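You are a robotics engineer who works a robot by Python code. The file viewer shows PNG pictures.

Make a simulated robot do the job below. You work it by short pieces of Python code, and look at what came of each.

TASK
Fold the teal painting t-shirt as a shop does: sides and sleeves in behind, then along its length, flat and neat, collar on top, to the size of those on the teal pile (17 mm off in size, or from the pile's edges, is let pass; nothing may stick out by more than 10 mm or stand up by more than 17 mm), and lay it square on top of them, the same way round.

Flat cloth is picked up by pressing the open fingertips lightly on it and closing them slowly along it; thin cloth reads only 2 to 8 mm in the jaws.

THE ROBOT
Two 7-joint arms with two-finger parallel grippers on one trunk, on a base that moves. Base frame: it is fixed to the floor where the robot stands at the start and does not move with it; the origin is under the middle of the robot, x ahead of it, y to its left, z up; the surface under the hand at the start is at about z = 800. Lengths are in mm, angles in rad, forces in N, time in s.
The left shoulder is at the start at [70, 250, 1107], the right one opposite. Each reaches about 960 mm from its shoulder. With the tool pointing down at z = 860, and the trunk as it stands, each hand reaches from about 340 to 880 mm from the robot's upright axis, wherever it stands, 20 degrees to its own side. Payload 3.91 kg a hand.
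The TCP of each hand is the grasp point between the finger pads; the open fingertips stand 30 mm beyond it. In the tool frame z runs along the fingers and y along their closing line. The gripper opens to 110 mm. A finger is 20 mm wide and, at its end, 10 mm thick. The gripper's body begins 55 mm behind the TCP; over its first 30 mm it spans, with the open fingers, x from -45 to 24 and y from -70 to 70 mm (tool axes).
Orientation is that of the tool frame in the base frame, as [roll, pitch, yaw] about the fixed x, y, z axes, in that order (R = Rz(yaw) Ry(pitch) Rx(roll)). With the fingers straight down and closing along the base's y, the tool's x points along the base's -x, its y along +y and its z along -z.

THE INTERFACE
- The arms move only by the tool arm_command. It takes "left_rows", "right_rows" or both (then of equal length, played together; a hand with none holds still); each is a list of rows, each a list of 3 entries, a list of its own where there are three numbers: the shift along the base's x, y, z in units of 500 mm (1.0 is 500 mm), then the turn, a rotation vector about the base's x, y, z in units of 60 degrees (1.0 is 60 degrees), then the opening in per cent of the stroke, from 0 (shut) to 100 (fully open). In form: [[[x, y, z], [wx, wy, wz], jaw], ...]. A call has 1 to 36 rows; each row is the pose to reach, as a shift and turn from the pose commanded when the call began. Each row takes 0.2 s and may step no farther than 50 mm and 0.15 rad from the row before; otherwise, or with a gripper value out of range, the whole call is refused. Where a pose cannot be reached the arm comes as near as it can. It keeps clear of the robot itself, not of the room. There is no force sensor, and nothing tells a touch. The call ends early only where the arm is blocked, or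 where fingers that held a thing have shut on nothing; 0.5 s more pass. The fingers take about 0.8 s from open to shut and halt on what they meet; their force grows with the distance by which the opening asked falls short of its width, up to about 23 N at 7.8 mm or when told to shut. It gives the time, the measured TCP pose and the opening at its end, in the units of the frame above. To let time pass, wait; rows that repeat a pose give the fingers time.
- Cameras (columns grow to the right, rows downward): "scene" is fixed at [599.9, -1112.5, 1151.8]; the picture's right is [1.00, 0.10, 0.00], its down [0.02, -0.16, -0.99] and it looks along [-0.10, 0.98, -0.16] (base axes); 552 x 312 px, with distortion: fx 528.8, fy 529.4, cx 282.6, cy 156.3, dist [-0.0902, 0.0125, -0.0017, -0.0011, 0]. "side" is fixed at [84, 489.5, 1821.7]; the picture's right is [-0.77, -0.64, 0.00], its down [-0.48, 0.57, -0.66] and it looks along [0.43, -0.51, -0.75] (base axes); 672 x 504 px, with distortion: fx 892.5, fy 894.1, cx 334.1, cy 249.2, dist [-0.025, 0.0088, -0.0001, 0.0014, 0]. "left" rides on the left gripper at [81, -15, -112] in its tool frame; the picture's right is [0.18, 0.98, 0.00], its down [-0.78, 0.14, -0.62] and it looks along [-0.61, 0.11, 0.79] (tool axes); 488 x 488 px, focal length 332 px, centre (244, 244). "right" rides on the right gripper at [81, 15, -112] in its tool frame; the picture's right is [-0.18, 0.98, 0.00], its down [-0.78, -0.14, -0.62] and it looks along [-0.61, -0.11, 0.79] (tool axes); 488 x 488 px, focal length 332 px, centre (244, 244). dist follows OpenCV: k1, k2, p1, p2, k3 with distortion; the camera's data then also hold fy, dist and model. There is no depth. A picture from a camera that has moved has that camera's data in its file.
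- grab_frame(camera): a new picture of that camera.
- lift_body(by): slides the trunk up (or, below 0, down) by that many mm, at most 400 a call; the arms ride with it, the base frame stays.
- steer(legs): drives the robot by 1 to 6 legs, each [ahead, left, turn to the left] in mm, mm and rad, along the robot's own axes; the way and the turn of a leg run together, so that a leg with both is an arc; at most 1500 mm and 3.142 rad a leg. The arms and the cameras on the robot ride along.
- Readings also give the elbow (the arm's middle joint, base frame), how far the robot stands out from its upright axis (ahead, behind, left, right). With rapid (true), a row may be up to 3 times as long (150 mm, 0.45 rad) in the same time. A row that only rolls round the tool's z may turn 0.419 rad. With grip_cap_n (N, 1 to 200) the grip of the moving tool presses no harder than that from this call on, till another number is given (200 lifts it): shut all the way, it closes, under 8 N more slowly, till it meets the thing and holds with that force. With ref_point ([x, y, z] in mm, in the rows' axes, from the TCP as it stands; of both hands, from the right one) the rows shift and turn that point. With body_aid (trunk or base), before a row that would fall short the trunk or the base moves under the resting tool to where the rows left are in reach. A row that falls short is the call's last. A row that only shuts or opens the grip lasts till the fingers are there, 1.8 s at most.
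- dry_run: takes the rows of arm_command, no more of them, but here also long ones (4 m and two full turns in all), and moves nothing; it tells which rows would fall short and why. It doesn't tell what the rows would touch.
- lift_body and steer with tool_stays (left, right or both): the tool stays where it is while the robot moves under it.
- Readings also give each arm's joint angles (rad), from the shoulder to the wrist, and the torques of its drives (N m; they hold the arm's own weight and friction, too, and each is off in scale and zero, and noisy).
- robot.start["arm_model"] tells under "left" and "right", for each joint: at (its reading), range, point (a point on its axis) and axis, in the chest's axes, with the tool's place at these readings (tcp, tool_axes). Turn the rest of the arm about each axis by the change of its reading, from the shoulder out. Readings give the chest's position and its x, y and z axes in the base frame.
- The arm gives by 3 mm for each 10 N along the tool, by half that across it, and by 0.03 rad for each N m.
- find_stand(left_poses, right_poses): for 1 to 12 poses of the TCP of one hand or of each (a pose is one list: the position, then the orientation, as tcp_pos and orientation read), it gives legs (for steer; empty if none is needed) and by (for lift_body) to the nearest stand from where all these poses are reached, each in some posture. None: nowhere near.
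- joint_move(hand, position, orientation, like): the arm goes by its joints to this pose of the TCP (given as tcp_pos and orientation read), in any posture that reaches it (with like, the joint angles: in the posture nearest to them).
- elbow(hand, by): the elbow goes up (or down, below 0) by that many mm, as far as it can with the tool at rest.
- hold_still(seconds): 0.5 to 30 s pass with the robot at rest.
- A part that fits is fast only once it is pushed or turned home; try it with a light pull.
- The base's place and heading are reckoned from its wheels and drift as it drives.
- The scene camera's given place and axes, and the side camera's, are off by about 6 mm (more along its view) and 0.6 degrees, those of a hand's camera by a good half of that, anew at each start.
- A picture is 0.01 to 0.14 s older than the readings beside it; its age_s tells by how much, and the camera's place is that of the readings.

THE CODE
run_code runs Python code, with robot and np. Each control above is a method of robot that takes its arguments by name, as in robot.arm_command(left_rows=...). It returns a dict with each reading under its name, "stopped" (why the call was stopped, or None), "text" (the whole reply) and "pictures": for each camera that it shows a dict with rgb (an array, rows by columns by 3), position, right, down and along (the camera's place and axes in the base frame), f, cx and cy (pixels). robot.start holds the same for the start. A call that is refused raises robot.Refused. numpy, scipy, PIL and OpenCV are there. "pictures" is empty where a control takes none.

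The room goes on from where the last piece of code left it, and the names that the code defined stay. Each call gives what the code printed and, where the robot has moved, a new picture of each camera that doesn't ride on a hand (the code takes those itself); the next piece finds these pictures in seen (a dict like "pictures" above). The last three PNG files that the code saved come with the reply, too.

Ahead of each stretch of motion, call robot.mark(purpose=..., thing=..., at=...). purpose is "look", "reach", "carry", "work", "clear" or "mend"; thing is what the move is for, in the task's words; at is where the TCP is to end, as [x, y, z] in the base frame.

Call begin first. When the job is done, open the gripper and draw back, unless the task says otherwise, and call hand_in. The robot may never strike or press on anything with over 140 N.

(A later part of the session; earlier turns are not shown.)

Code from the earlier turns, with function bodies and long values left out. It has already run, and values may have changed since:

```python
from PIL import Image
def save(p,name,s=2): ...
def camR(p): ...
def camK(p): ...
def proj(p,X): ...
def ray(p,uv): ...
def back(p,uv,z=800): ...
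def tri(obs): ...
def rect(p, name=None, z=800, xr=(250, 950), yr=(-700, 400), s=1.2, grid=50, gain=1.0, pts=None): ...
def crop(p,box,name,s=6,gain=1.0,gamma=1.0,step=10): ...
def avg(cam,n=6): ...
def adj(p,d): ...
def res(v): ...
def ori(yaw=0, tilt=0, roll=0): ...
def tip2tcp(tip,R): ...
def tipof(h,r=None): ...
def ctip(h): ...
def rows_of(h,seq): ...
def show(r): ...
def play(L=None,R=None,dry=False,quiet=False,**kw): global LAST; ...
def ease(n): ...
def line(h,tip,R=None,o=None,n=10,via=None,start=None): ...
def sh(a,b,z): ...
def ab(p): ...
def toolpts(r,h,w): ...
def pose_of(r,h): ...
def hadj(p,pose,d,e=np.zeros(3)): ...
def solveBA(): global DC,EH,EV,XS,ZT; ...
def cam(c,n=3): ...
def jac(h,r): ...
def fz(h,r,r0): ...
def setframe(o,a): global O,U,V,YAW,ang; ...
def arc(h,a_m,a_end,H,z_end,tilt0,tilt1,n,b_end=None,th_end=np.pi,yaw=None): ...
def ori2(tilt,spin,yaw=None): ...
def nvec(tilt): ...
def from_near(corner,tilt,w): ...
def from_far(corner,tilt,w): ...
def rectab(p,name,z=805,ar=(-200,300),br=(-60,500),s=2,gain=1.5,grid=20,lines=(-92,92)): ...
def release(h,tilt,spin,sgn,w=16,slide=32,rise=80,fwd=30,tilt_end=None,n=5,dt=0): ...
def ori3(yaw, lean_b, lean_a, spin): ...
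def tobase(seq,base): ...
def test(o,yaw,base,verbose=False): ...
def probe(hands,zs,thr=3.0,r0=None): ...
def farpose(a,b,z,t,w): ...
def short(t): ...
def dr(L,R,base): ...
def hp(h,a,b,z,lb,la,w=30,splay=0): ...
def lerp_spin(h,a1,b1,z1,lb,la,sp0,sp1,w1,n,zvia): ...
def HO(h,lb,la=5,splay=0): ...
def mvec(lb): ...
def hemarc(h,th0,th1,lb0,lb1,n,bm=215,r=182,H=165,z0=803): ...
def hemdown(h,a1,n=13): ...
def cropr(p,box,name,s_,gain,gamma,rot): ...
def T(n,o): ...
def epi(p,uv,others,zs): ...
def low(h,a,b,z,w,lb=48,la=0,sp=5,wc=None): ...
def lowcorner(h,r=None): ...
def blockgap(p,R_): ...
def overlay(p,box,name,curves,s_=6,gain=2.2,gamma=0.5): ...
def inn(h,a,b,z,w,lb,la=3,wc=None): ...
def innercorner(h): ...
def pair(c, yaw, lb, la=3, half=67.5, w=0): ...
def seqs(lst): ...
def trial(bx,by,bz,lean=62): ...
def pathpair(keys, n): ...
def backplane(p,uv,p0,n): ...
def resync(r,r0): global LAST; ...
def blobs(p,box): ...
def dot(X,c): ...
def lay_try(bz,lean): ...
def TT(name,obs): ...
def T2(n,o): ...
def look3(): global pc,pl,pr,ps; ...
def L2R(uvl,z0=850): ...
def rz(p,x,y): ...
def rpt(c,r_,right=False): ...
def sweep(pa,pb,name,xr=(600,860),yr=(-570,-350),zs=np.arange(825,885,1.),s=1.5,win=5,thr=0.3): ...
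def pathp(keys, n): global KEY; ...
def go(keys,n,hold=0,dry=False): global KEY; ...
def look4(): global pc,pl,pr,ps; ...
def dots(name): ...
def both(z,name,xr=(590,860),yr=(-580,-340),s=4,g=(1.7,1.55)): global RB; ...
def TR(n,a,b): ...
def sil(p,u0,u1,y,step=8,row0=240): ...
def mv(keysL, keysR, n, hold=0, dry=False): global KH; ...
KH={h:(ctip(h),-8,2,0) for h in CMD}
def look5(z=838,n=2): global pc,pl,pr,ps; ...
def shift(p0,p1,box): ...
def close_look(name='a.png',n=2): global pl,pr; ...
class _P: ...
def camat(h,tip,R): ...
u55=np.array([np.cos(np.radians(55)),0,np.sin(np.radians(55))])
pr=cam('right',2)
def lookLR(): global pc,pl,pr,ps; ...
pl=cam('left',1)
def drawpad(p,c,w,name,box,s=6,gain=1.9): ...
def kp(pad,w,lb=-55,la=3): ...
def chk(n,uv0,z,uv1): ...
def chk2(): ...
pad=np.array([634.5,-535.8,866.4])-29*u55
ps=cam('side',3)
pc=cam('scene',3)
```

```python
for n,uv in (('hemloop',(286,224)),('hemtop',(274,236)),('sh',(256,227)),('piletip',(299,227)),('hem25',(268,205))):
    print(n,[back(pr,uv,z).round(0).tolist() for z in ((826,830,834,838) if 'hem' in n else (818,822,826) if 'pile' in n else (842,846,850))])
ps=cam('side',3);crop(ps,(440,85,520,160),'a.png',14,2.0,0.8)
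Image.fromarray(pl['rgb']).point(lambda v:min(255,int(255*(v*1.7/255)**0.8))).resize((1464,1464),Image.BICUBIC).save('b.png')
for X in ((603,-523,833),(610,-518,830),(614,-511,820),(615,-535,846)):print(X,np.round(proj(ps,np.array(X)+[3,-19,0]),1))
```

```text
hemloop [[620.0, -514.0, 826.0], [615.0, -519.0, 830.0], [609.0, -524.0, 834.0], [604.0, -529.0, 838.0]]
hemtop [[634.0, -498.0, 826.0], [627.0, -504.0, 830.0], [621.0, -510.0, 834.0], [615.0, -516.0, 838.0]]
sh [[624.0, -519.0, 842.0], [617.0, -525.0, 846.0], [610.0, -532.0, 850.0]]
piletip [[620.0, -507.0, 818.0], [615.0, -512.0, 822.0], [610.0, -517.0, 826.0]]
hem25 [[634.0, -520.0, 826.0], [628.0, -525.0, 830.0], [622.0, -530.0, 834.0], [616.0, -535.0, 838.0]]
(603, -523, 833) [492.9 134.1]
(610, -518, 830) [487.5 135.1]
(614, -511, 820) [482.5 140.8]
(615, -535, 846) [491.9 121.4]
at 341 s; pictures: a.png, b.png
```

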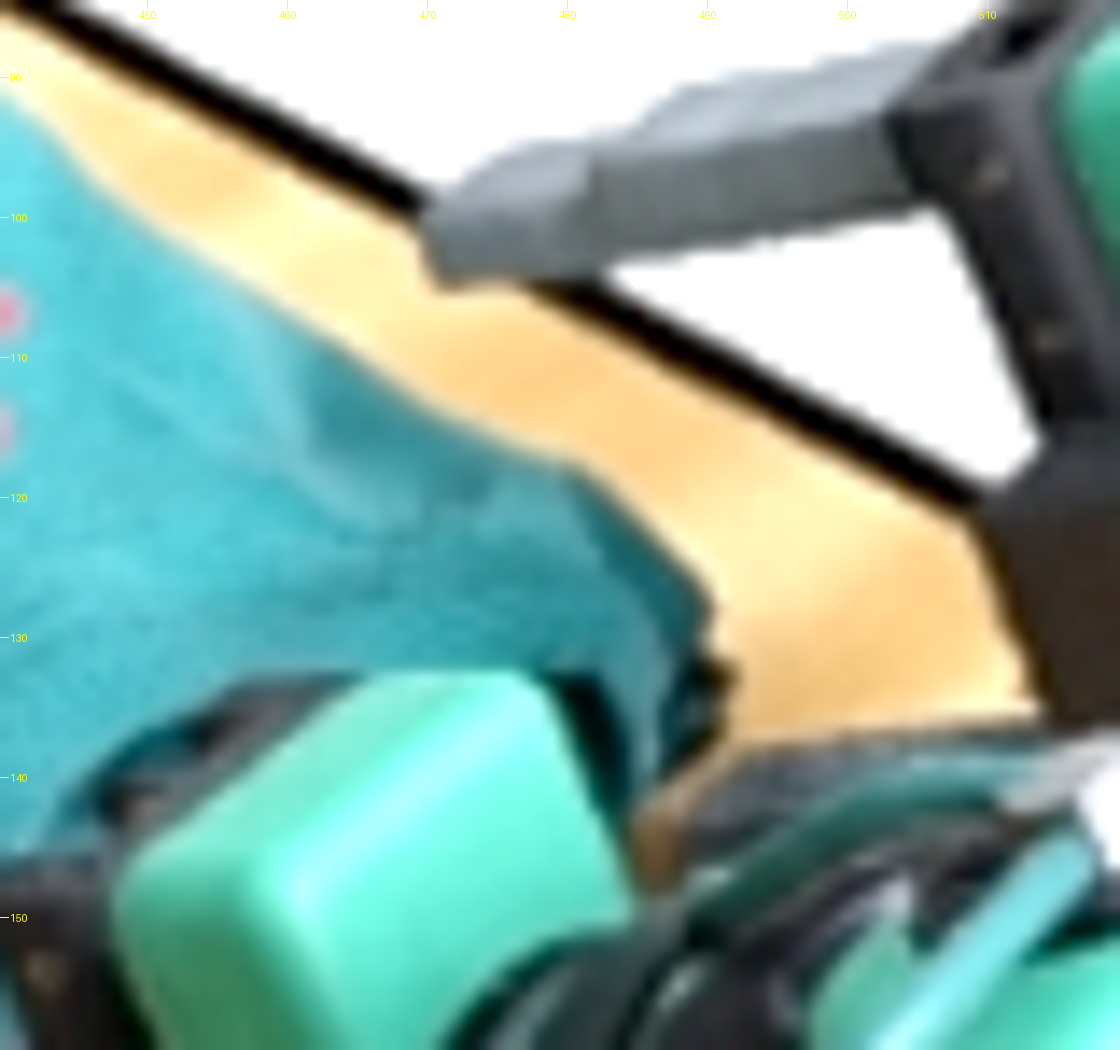

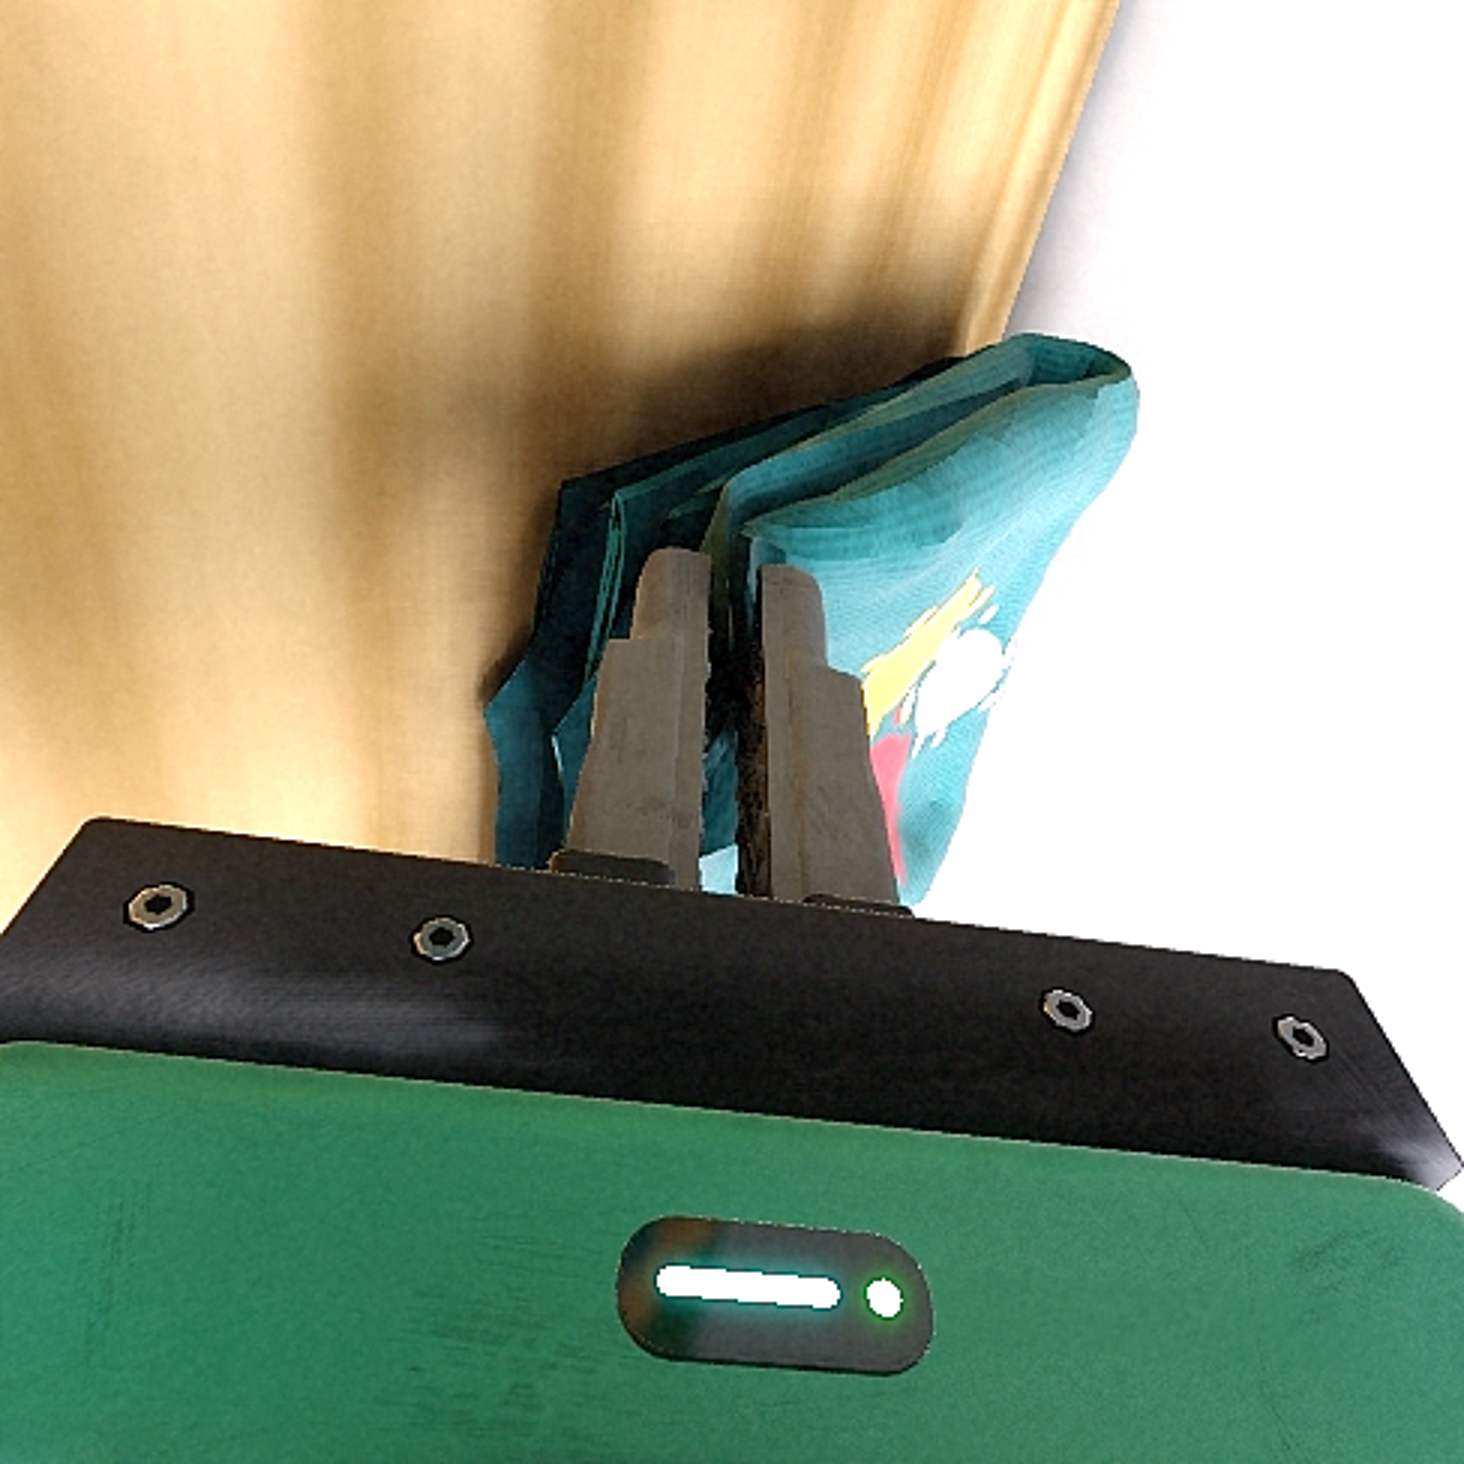

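```python
prA=pr
r=mv(None,[kp((603,-532,823),70),kp((601,-516,828),66)],7)
pr=cam('right',3)
drawpad(pr,KH['right'][0]+np.array([-.3,-.8,-.6]),66,'b.png',(180,90,360,290))
crop(prA,(180,110,360,310),'a.png',6,2.6,0.7)
crop(pr,(180,90,360,290),'c.png',6,2.6,0.7)
```

```text
t 342.9 stopped None
left tip [ 631.9 -368.9  845.4] err [ 0.2 -0.9 -0.6] rerr [-0.    -0.001 -0.001] w 6.3 tq [21.97, 1.49, 9.76, 0.19, -0.69, 0.01, -0.18]
right tip [ 619.3 -516.4  854. ] err [-0.6 -0.4 -1. ] rerr [ 0.003  0.001 -0.002] w 64.8 tq [23.32, 2.66, 9.88, 1.45, -1.01, -0.46, 0.1]
elb [401.8, 11.2, 1017.9] [378.8, -887.1, 924.9] qR [-2.683, 1.545, 2.958]
at 345 s; pictures: scene, side, b.png, a.png, c.png
```

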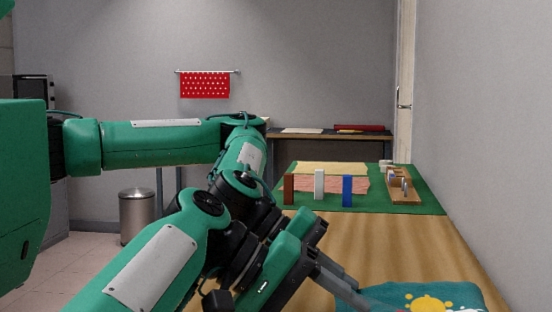

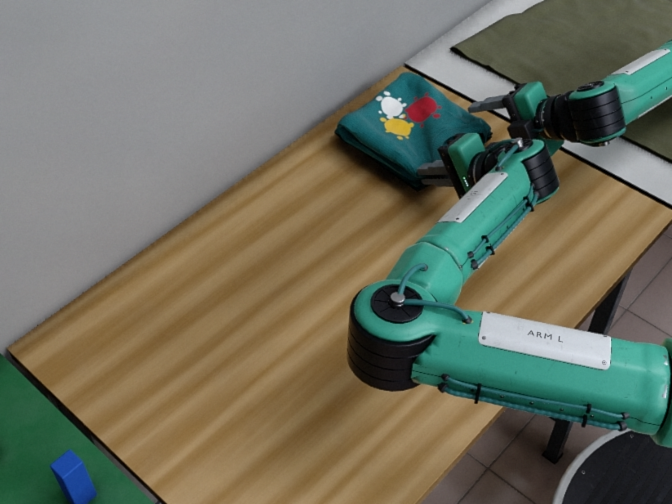

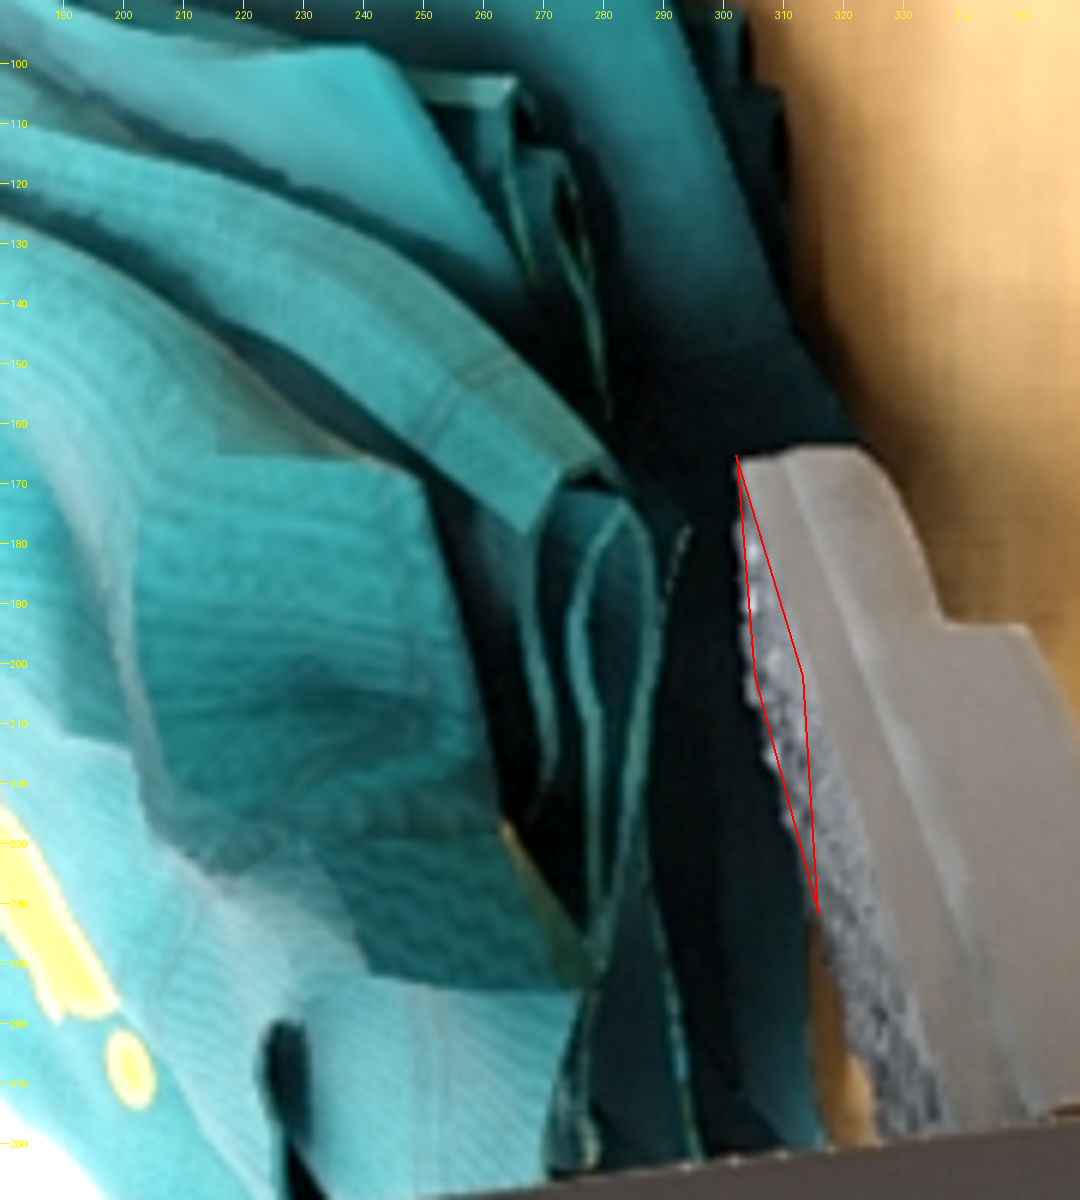

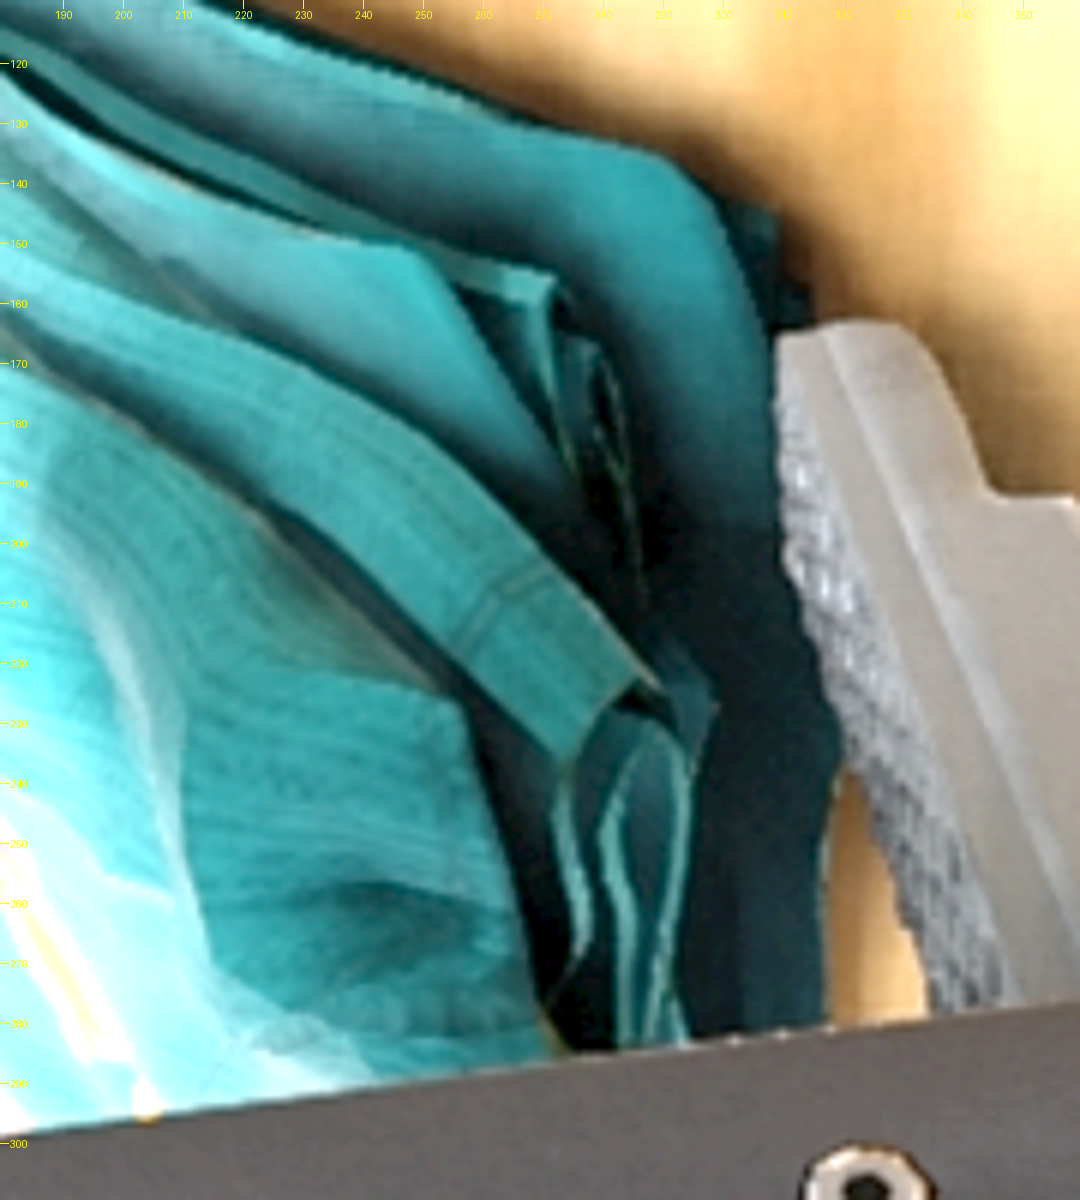

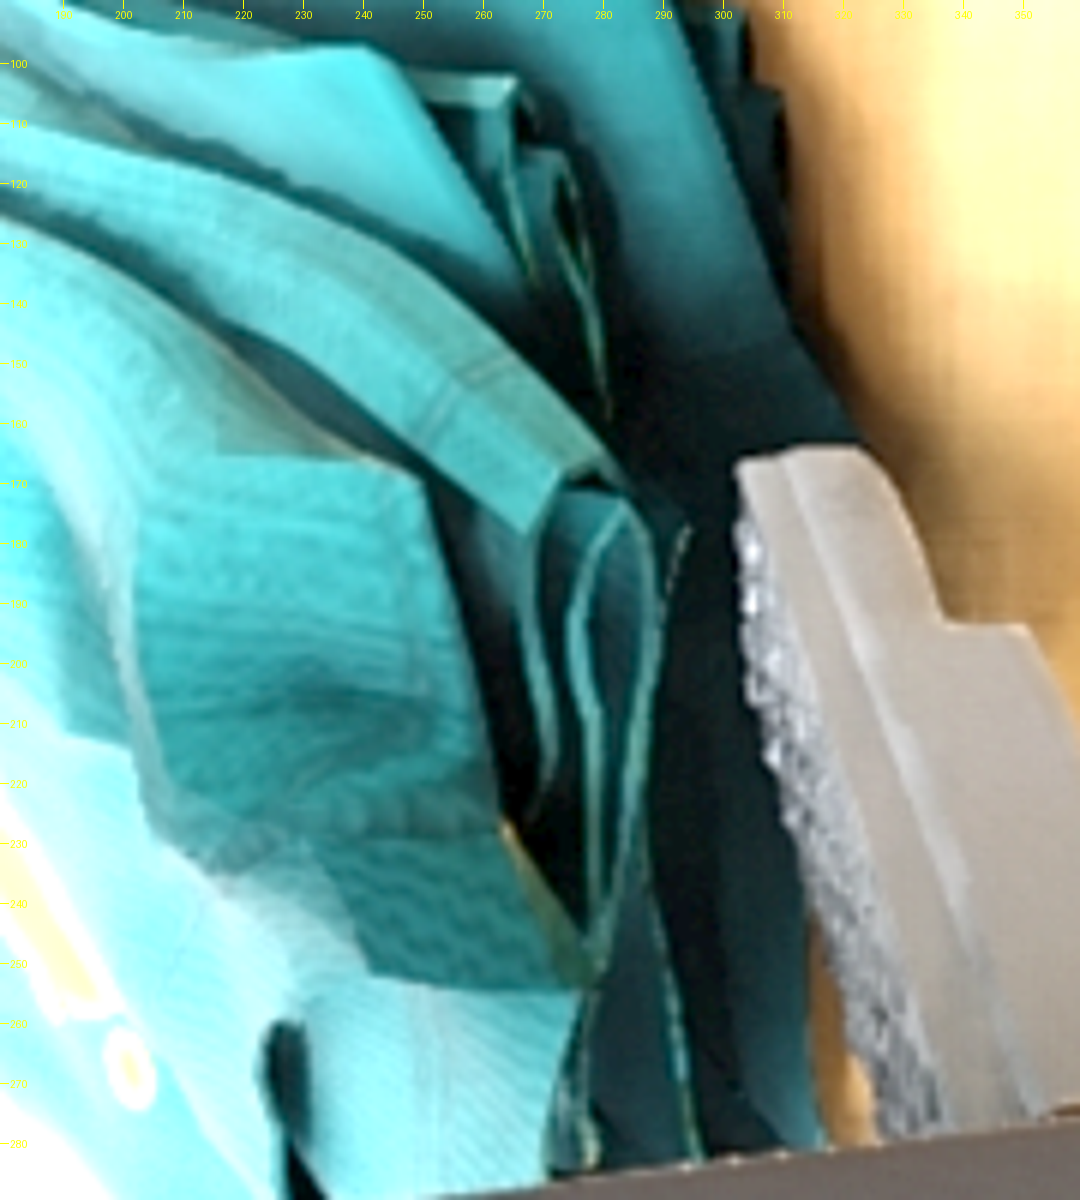

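```python
for n,a,b in (('pile tip',(299,227),(294,177)),('hem outer',(286,222.5),(280,165)),('hem top',(273,237),(267,178.5)),('inner loop',(288,230),(283,173)),('shoulder',(256.5,227),(249.5,169)),('pile hem',(272,155),(265,102.5)),('pile sh',(247,150.5),(240,97.5)),('stitch',(271,205),(265,148)),('flap',(277,262),(272,212)),('collar',(270,277),(263,226))):
    T2(n,[(prA,a),(pr,b)])
print(np.array([619.3,-516.4,854.])-32.4*u55)
```

```text
pile tip [ 610.8 -516.1  824.8] [[0.4, -0.1], [-0.5, 0.1]]
hem outer [ 601.9 -531.9  839. ] [[0.5, -0.1], [-0.6, 0.1]]
hem top [ 599.9 -530.4  848.2] [[0.8, -0.1], [-0.9, 0.1]]
inner loop [ 600.3 -528.7  839.4] [[1.0, -0.1], [-1.0, 0.1]]
shoulder [ 607.3 -533.8  851.1] [[0.6, -0.1], [-0.6, 0.1]]
pile hem [ 634.3 -546.6  818.7] [[-0.1, -0.0], [0.1, -0.0]]
pile sh [ 641.7 -550.9  827.9] [[0.3, -0.1], [-0.4, 0.0]]
stitch [ 611.2 -537.3  839.1] [[0.7, -0.1], [-0.8, 0.1]]
flap [ 606.9 -507.3  843.8] [[0.8, -0.1], [-0.8, 0.1]]
collar [ 602.7 -506.1  852.4] [[0.0, -0.0], [-0.0, 0.0]]
[ 600.71612346 -516.4         827.45947377]
at 345 s; pictures: none, as the robot has not moved
```

```python
r=mv(None,[kp((604,-519,832),66),kp((618.5,-519,823.5),66),kp((619,-519.5,839),60)],14)
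lookLR()
chk2()
drawpad(pr,KH['right'][0]+np.array([-.3,-.8,-.6]),60,'b.png',(200,90,380,290))
```

```text
t 352.7 stopped None
left tip [ 631.9 -368.8  845.4] err [ 0.2 -0.8 -0.6] rerr [-0.    -0.001 -0.001] w 6.3 tq [22.15, 1.05, 10.39, 1.12, -0.9, -0.1, -0.14]
right tip [ 635.7 -520.8  863.2] err [-0.5 -1.3 -0.3] rerr [ 0.002 -0.001 -0.002] w 58.8 tq [24.21, 2.68, 10.04, 1.28, -1.04, -0.45, 0.16]
elb [401.8, 11.2, 1017.9] [378.9, -886.9, 928.0] qR [-2.663, 1.517, 2.92]
low sh [320.   85.3]
top hem [293.9 108.3]
top sh [272.3 104.4]
at 356 s; pictures: scene, side, c.png, a.png, b.png
```

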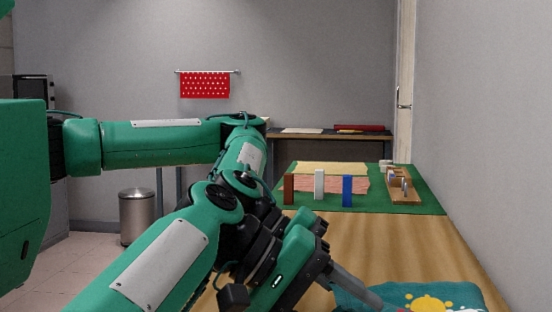

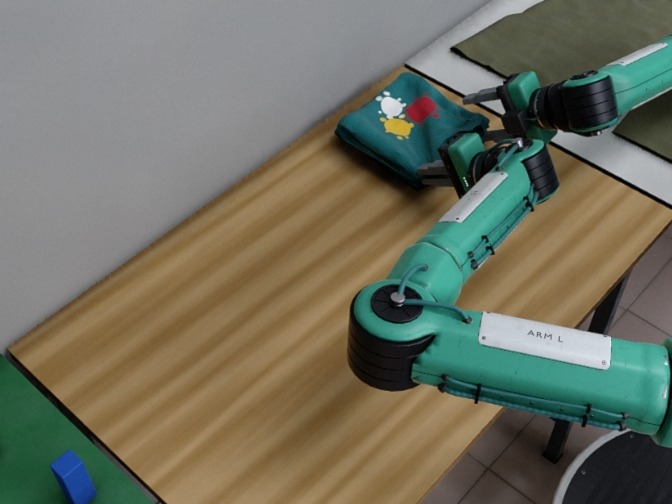

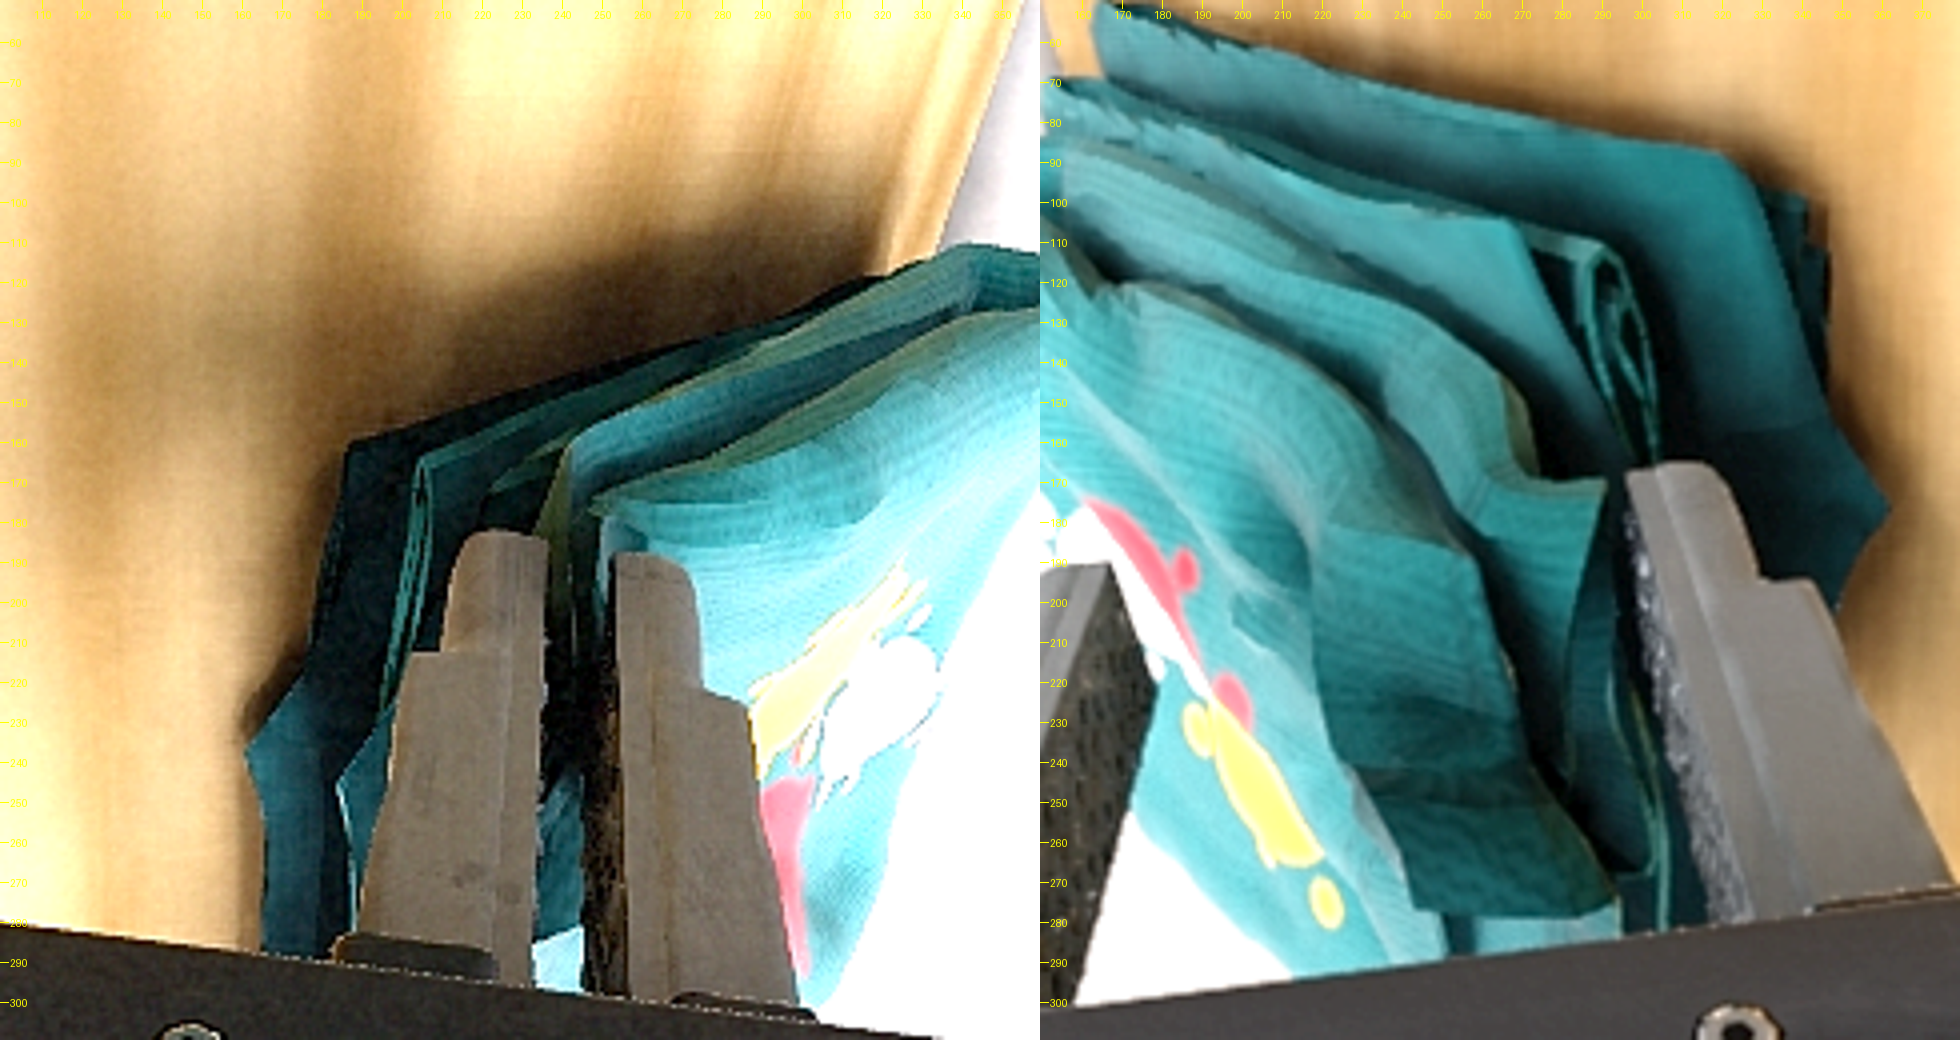

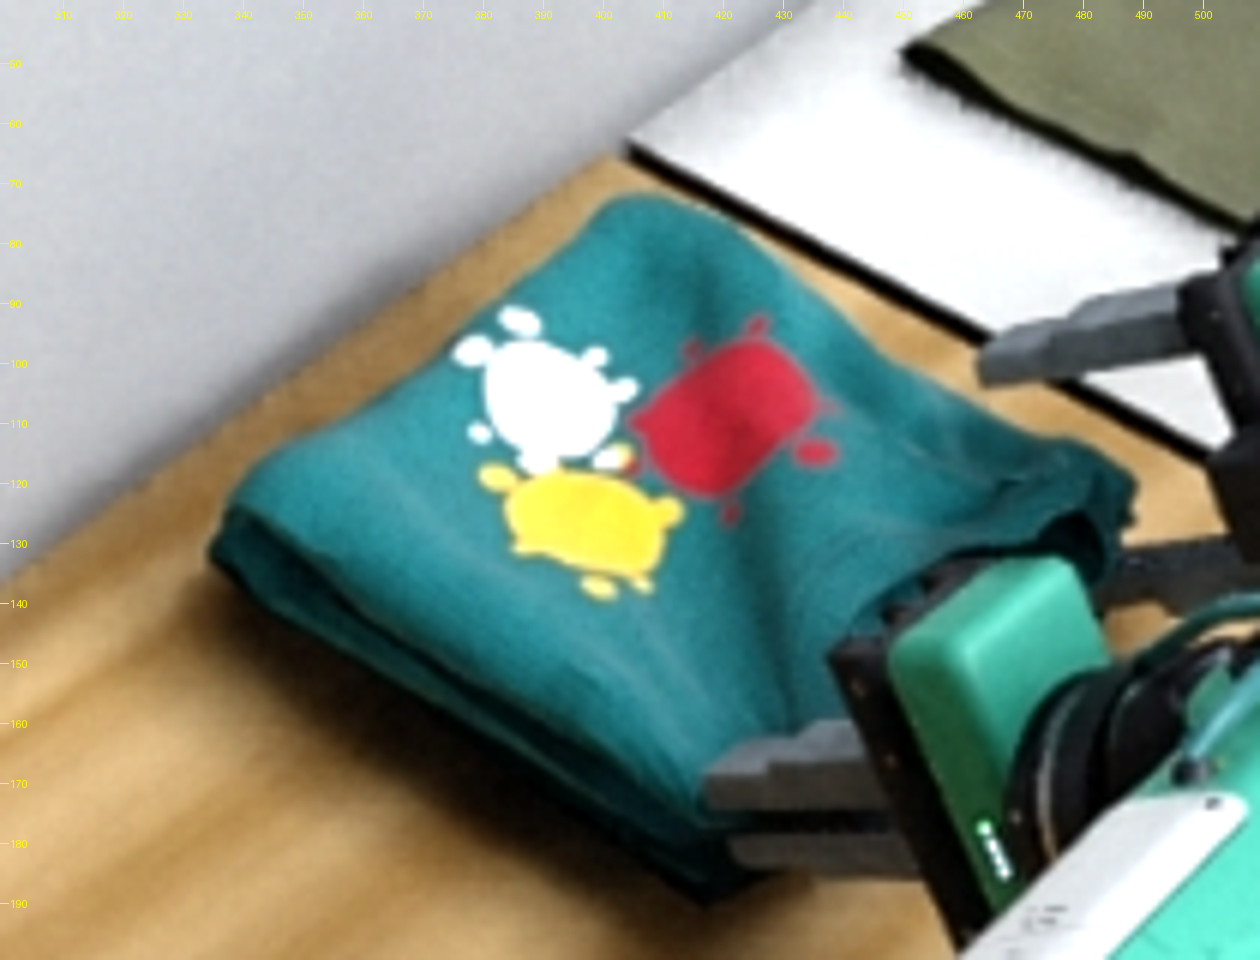

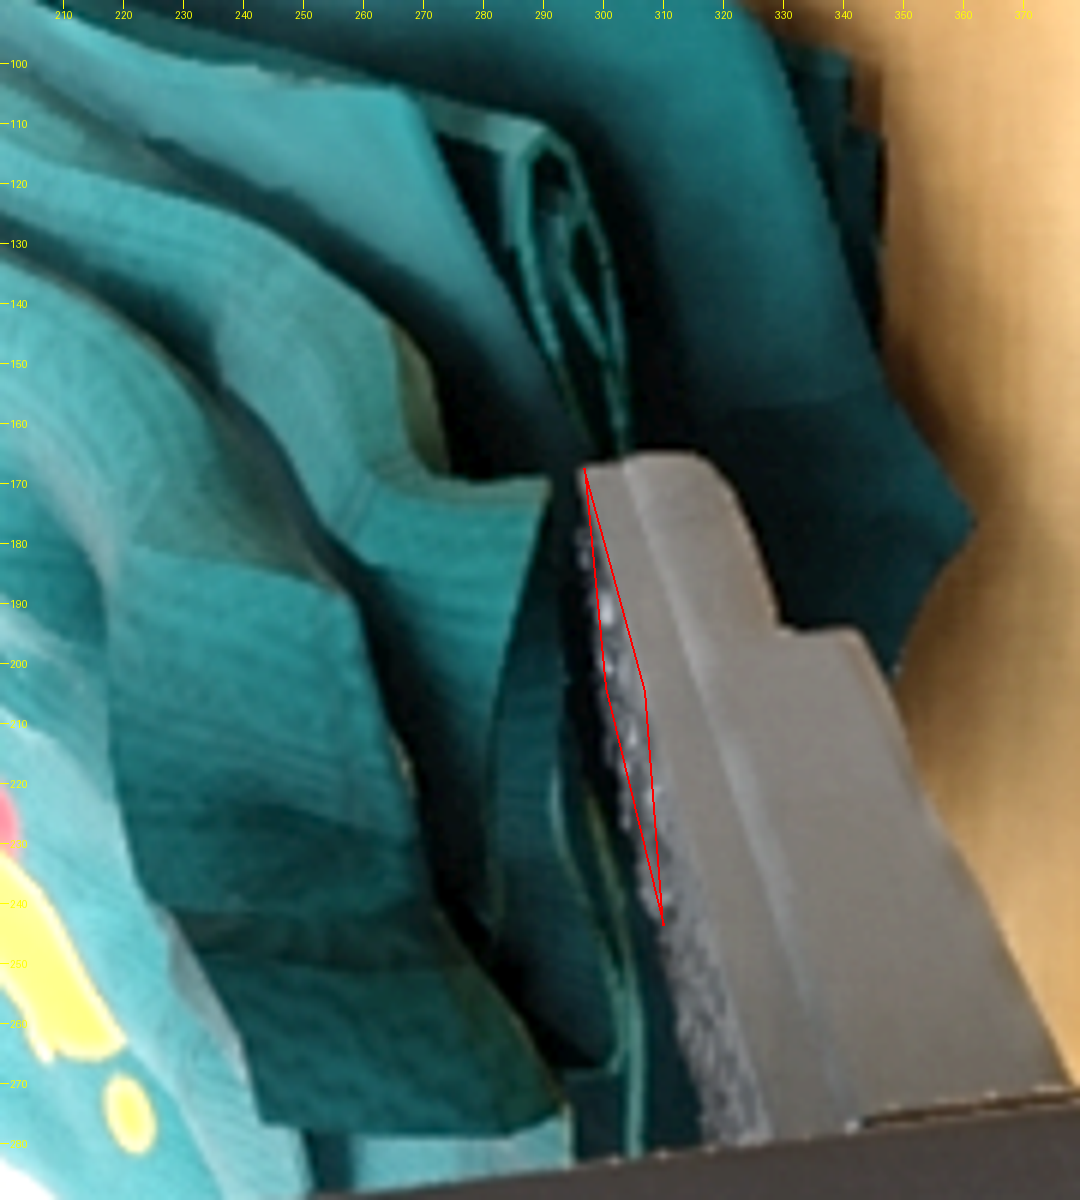

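```python
r=mv(None,[kp((617,-520.5,850),52)],5)
lookLR()
chk2()
drawpad(pr,KH['right'][0]+np.array([-.3,-.8,-.6]),52,'b.png',(200,90,380,290))
```

```text
t 357.2 stopped None
left tip [ 631.9 -368.8  845.4] err [ 0.2 -0.8 -0.6] rerr [-0.    -0.001 -0.001] w 6.3 tq [21.79, 1.27, 10.65, 0.09, -0.8, 0.01, -0.09]
right tip [ 631.9 -521.4  870.1] err [ 0.  -0.9 -1.2] rerr [ 0.003  0.001 -0.002] w 52.9 tq [24.09, 2.35, 9.99, 1.49, -0.99, -0.41, 0.13]
elb [401.8, 11.2, 1017.9] [379.9, -888.0, 931.0] qR [-2.648, 1.532, 2.918]
low sh [324.4  81. ]
top hem [298.9 103.5]
top sh [278.1  99.7]
at 359 s; pictures: scene, side, c.png, a.png, b.png
```

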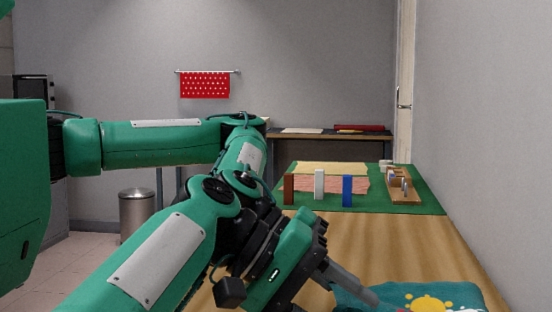

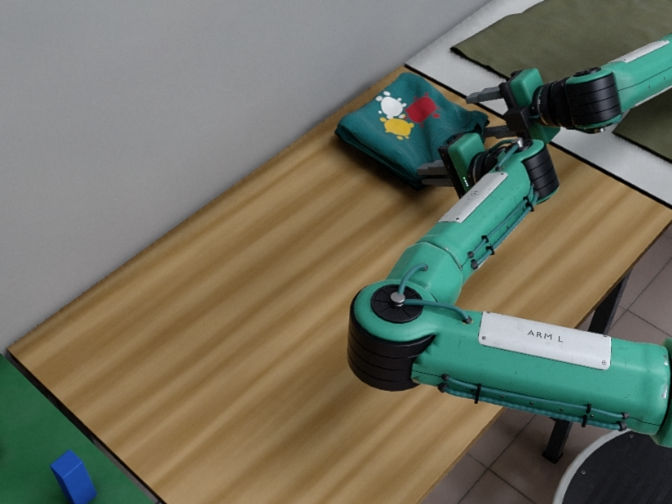

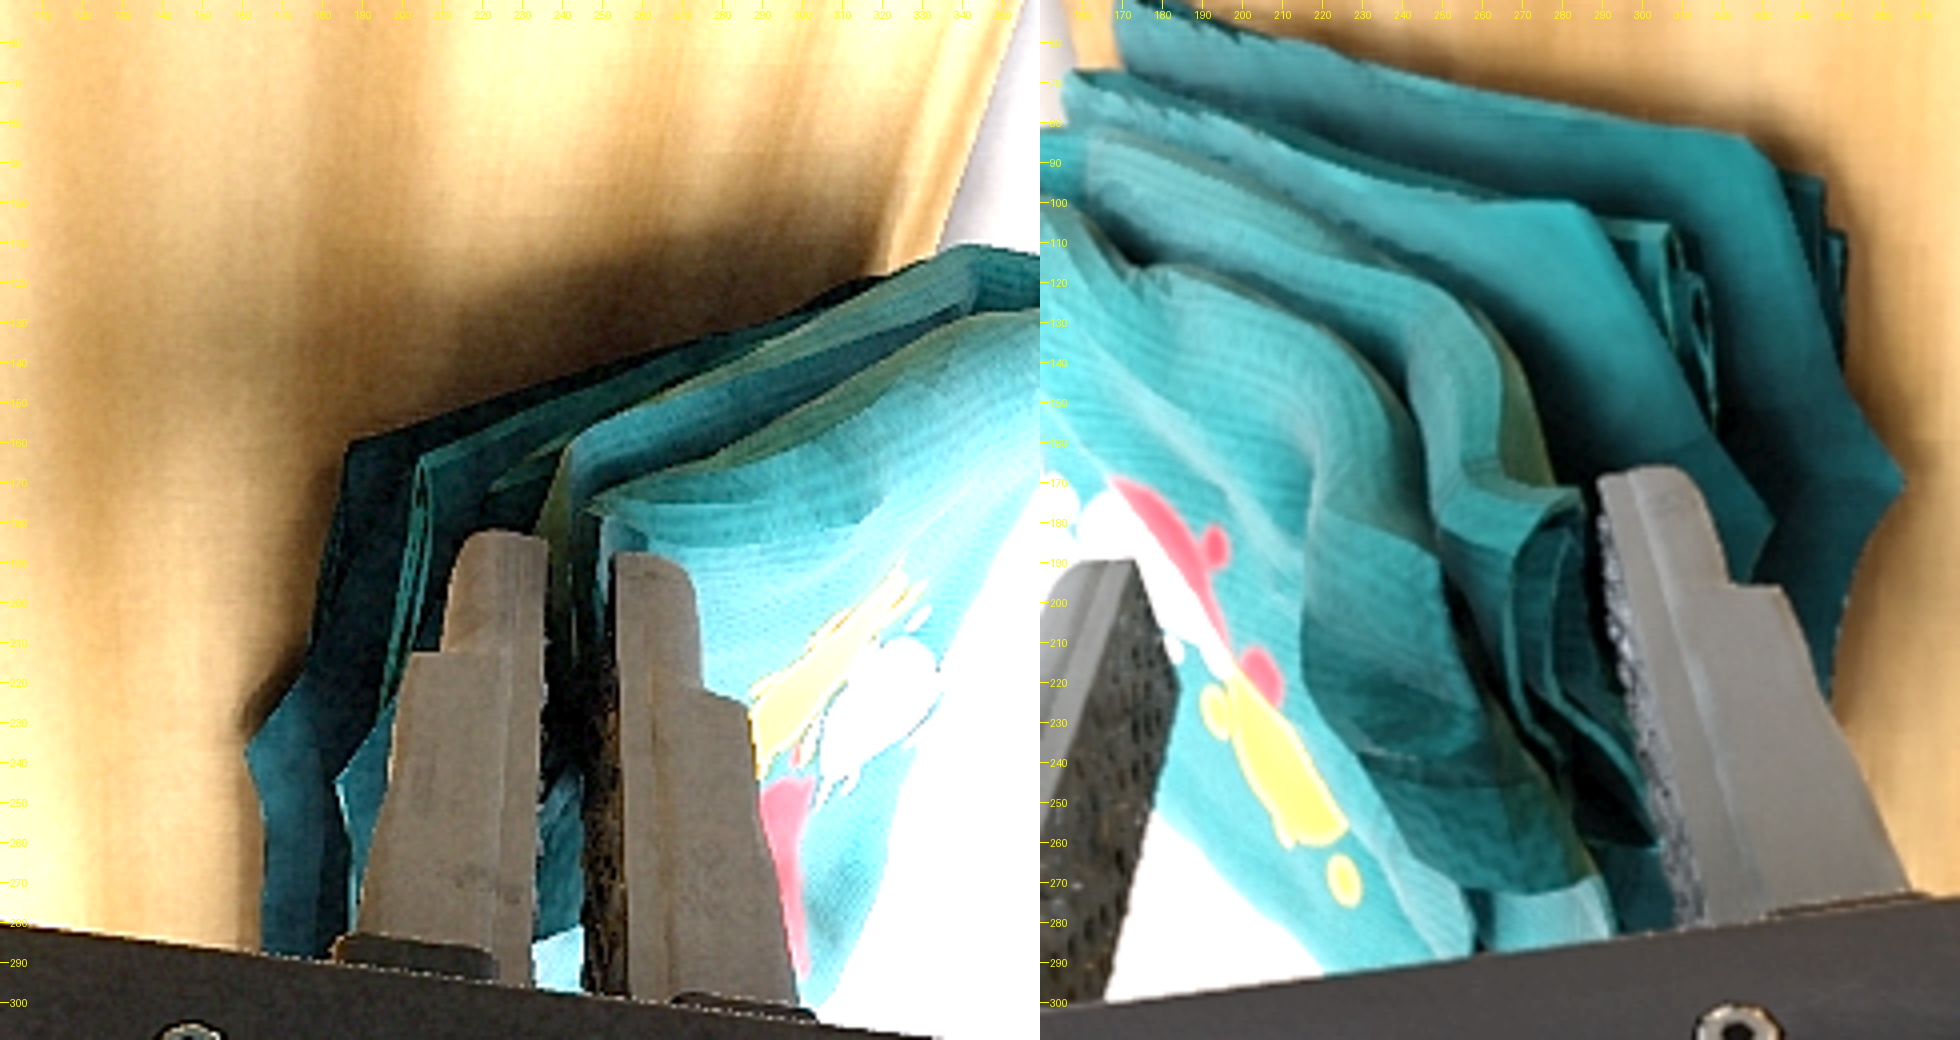

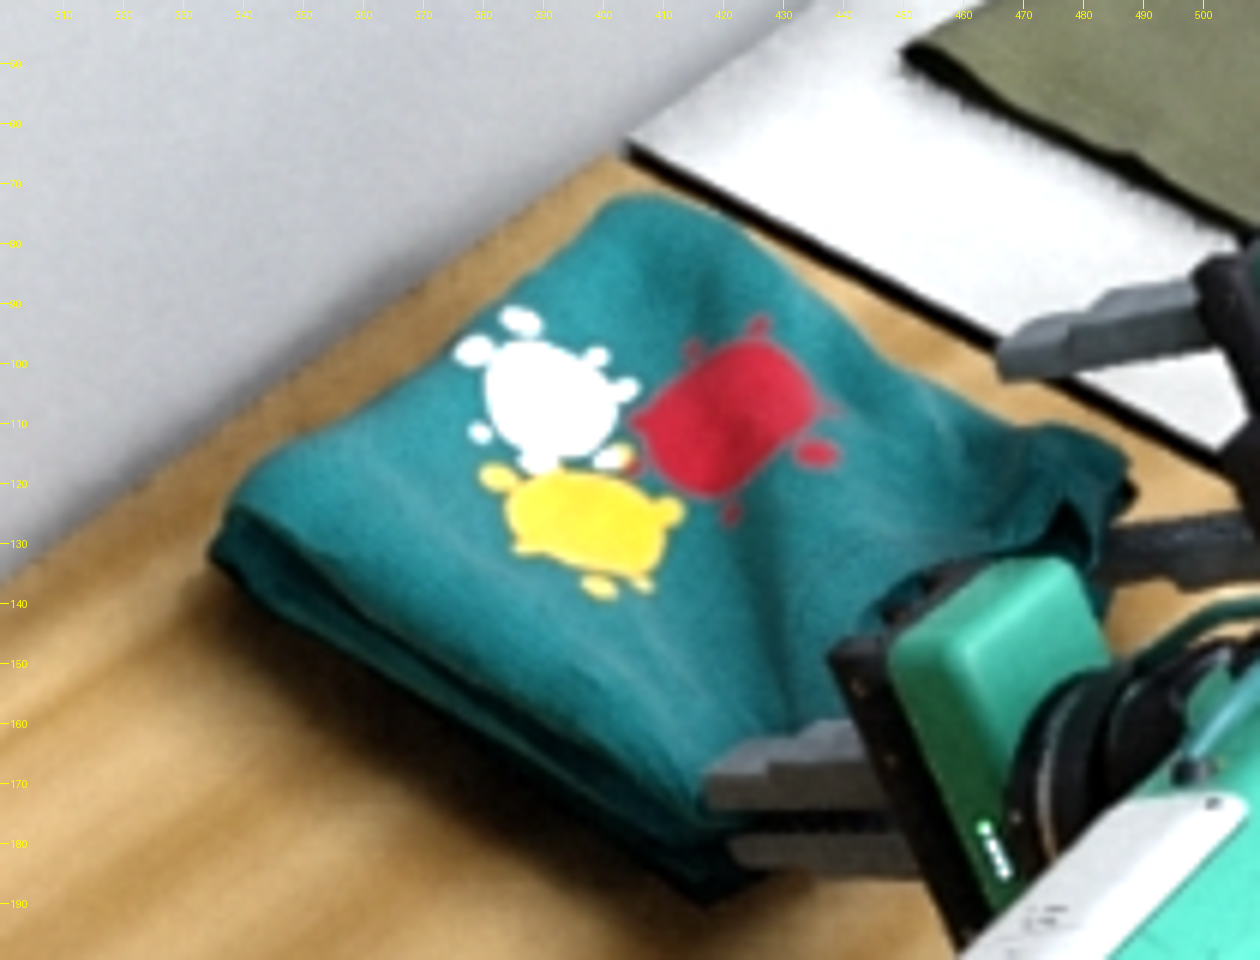

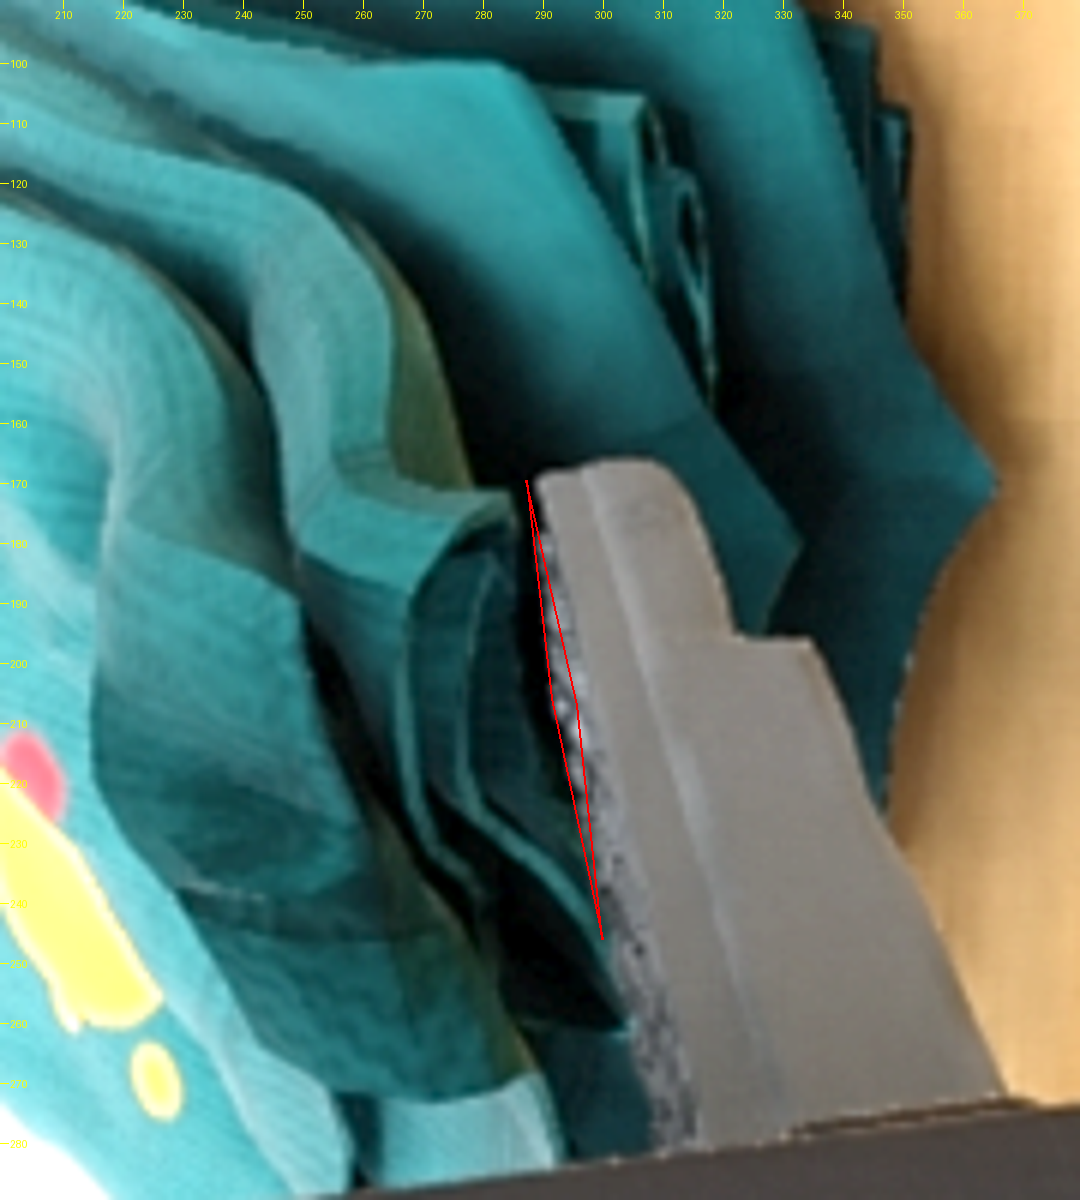

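```python
r=mv(None,[kp((617.5,-520,836),54),kp((620,-520,825.5),56)],7)
lookLR()
chk2()
drawpad(pr,KH['right'][0]+np.array([-.3,-.8,-.6]),56,'b.png',(200,90,380,290))
```

```text
t 360.5 stopped None
left tip [ 631.9 -368.9  845.4] err [ 0.2 -0.9 -0.6] rerr [-0.    -0.001 -0.001] w 6.3 tq [21.68, 0.81, 10.93, 0.27, -0.73, -0.1, -0.22]
right tip [ 635.4 -521.   848.3] err [-0.6 -1.  -0.1] rerr [ 0.004  0.001 -0.002] w 55.9 tq [22.85, 3.2, 9.54, 1.06, -1.04, -0.48, 0.08]
elb [401.8, 11.2, 1017.9] [376.9, -889.0, 921.8] qR [-2.686, 1.499, 2.936]
low sh [294.6  97.4]
top hem [268.9 120.7]
top sh [246.5 116.7]
at 361 s; pictures: scene, side, c.png, a.png, b.png
```

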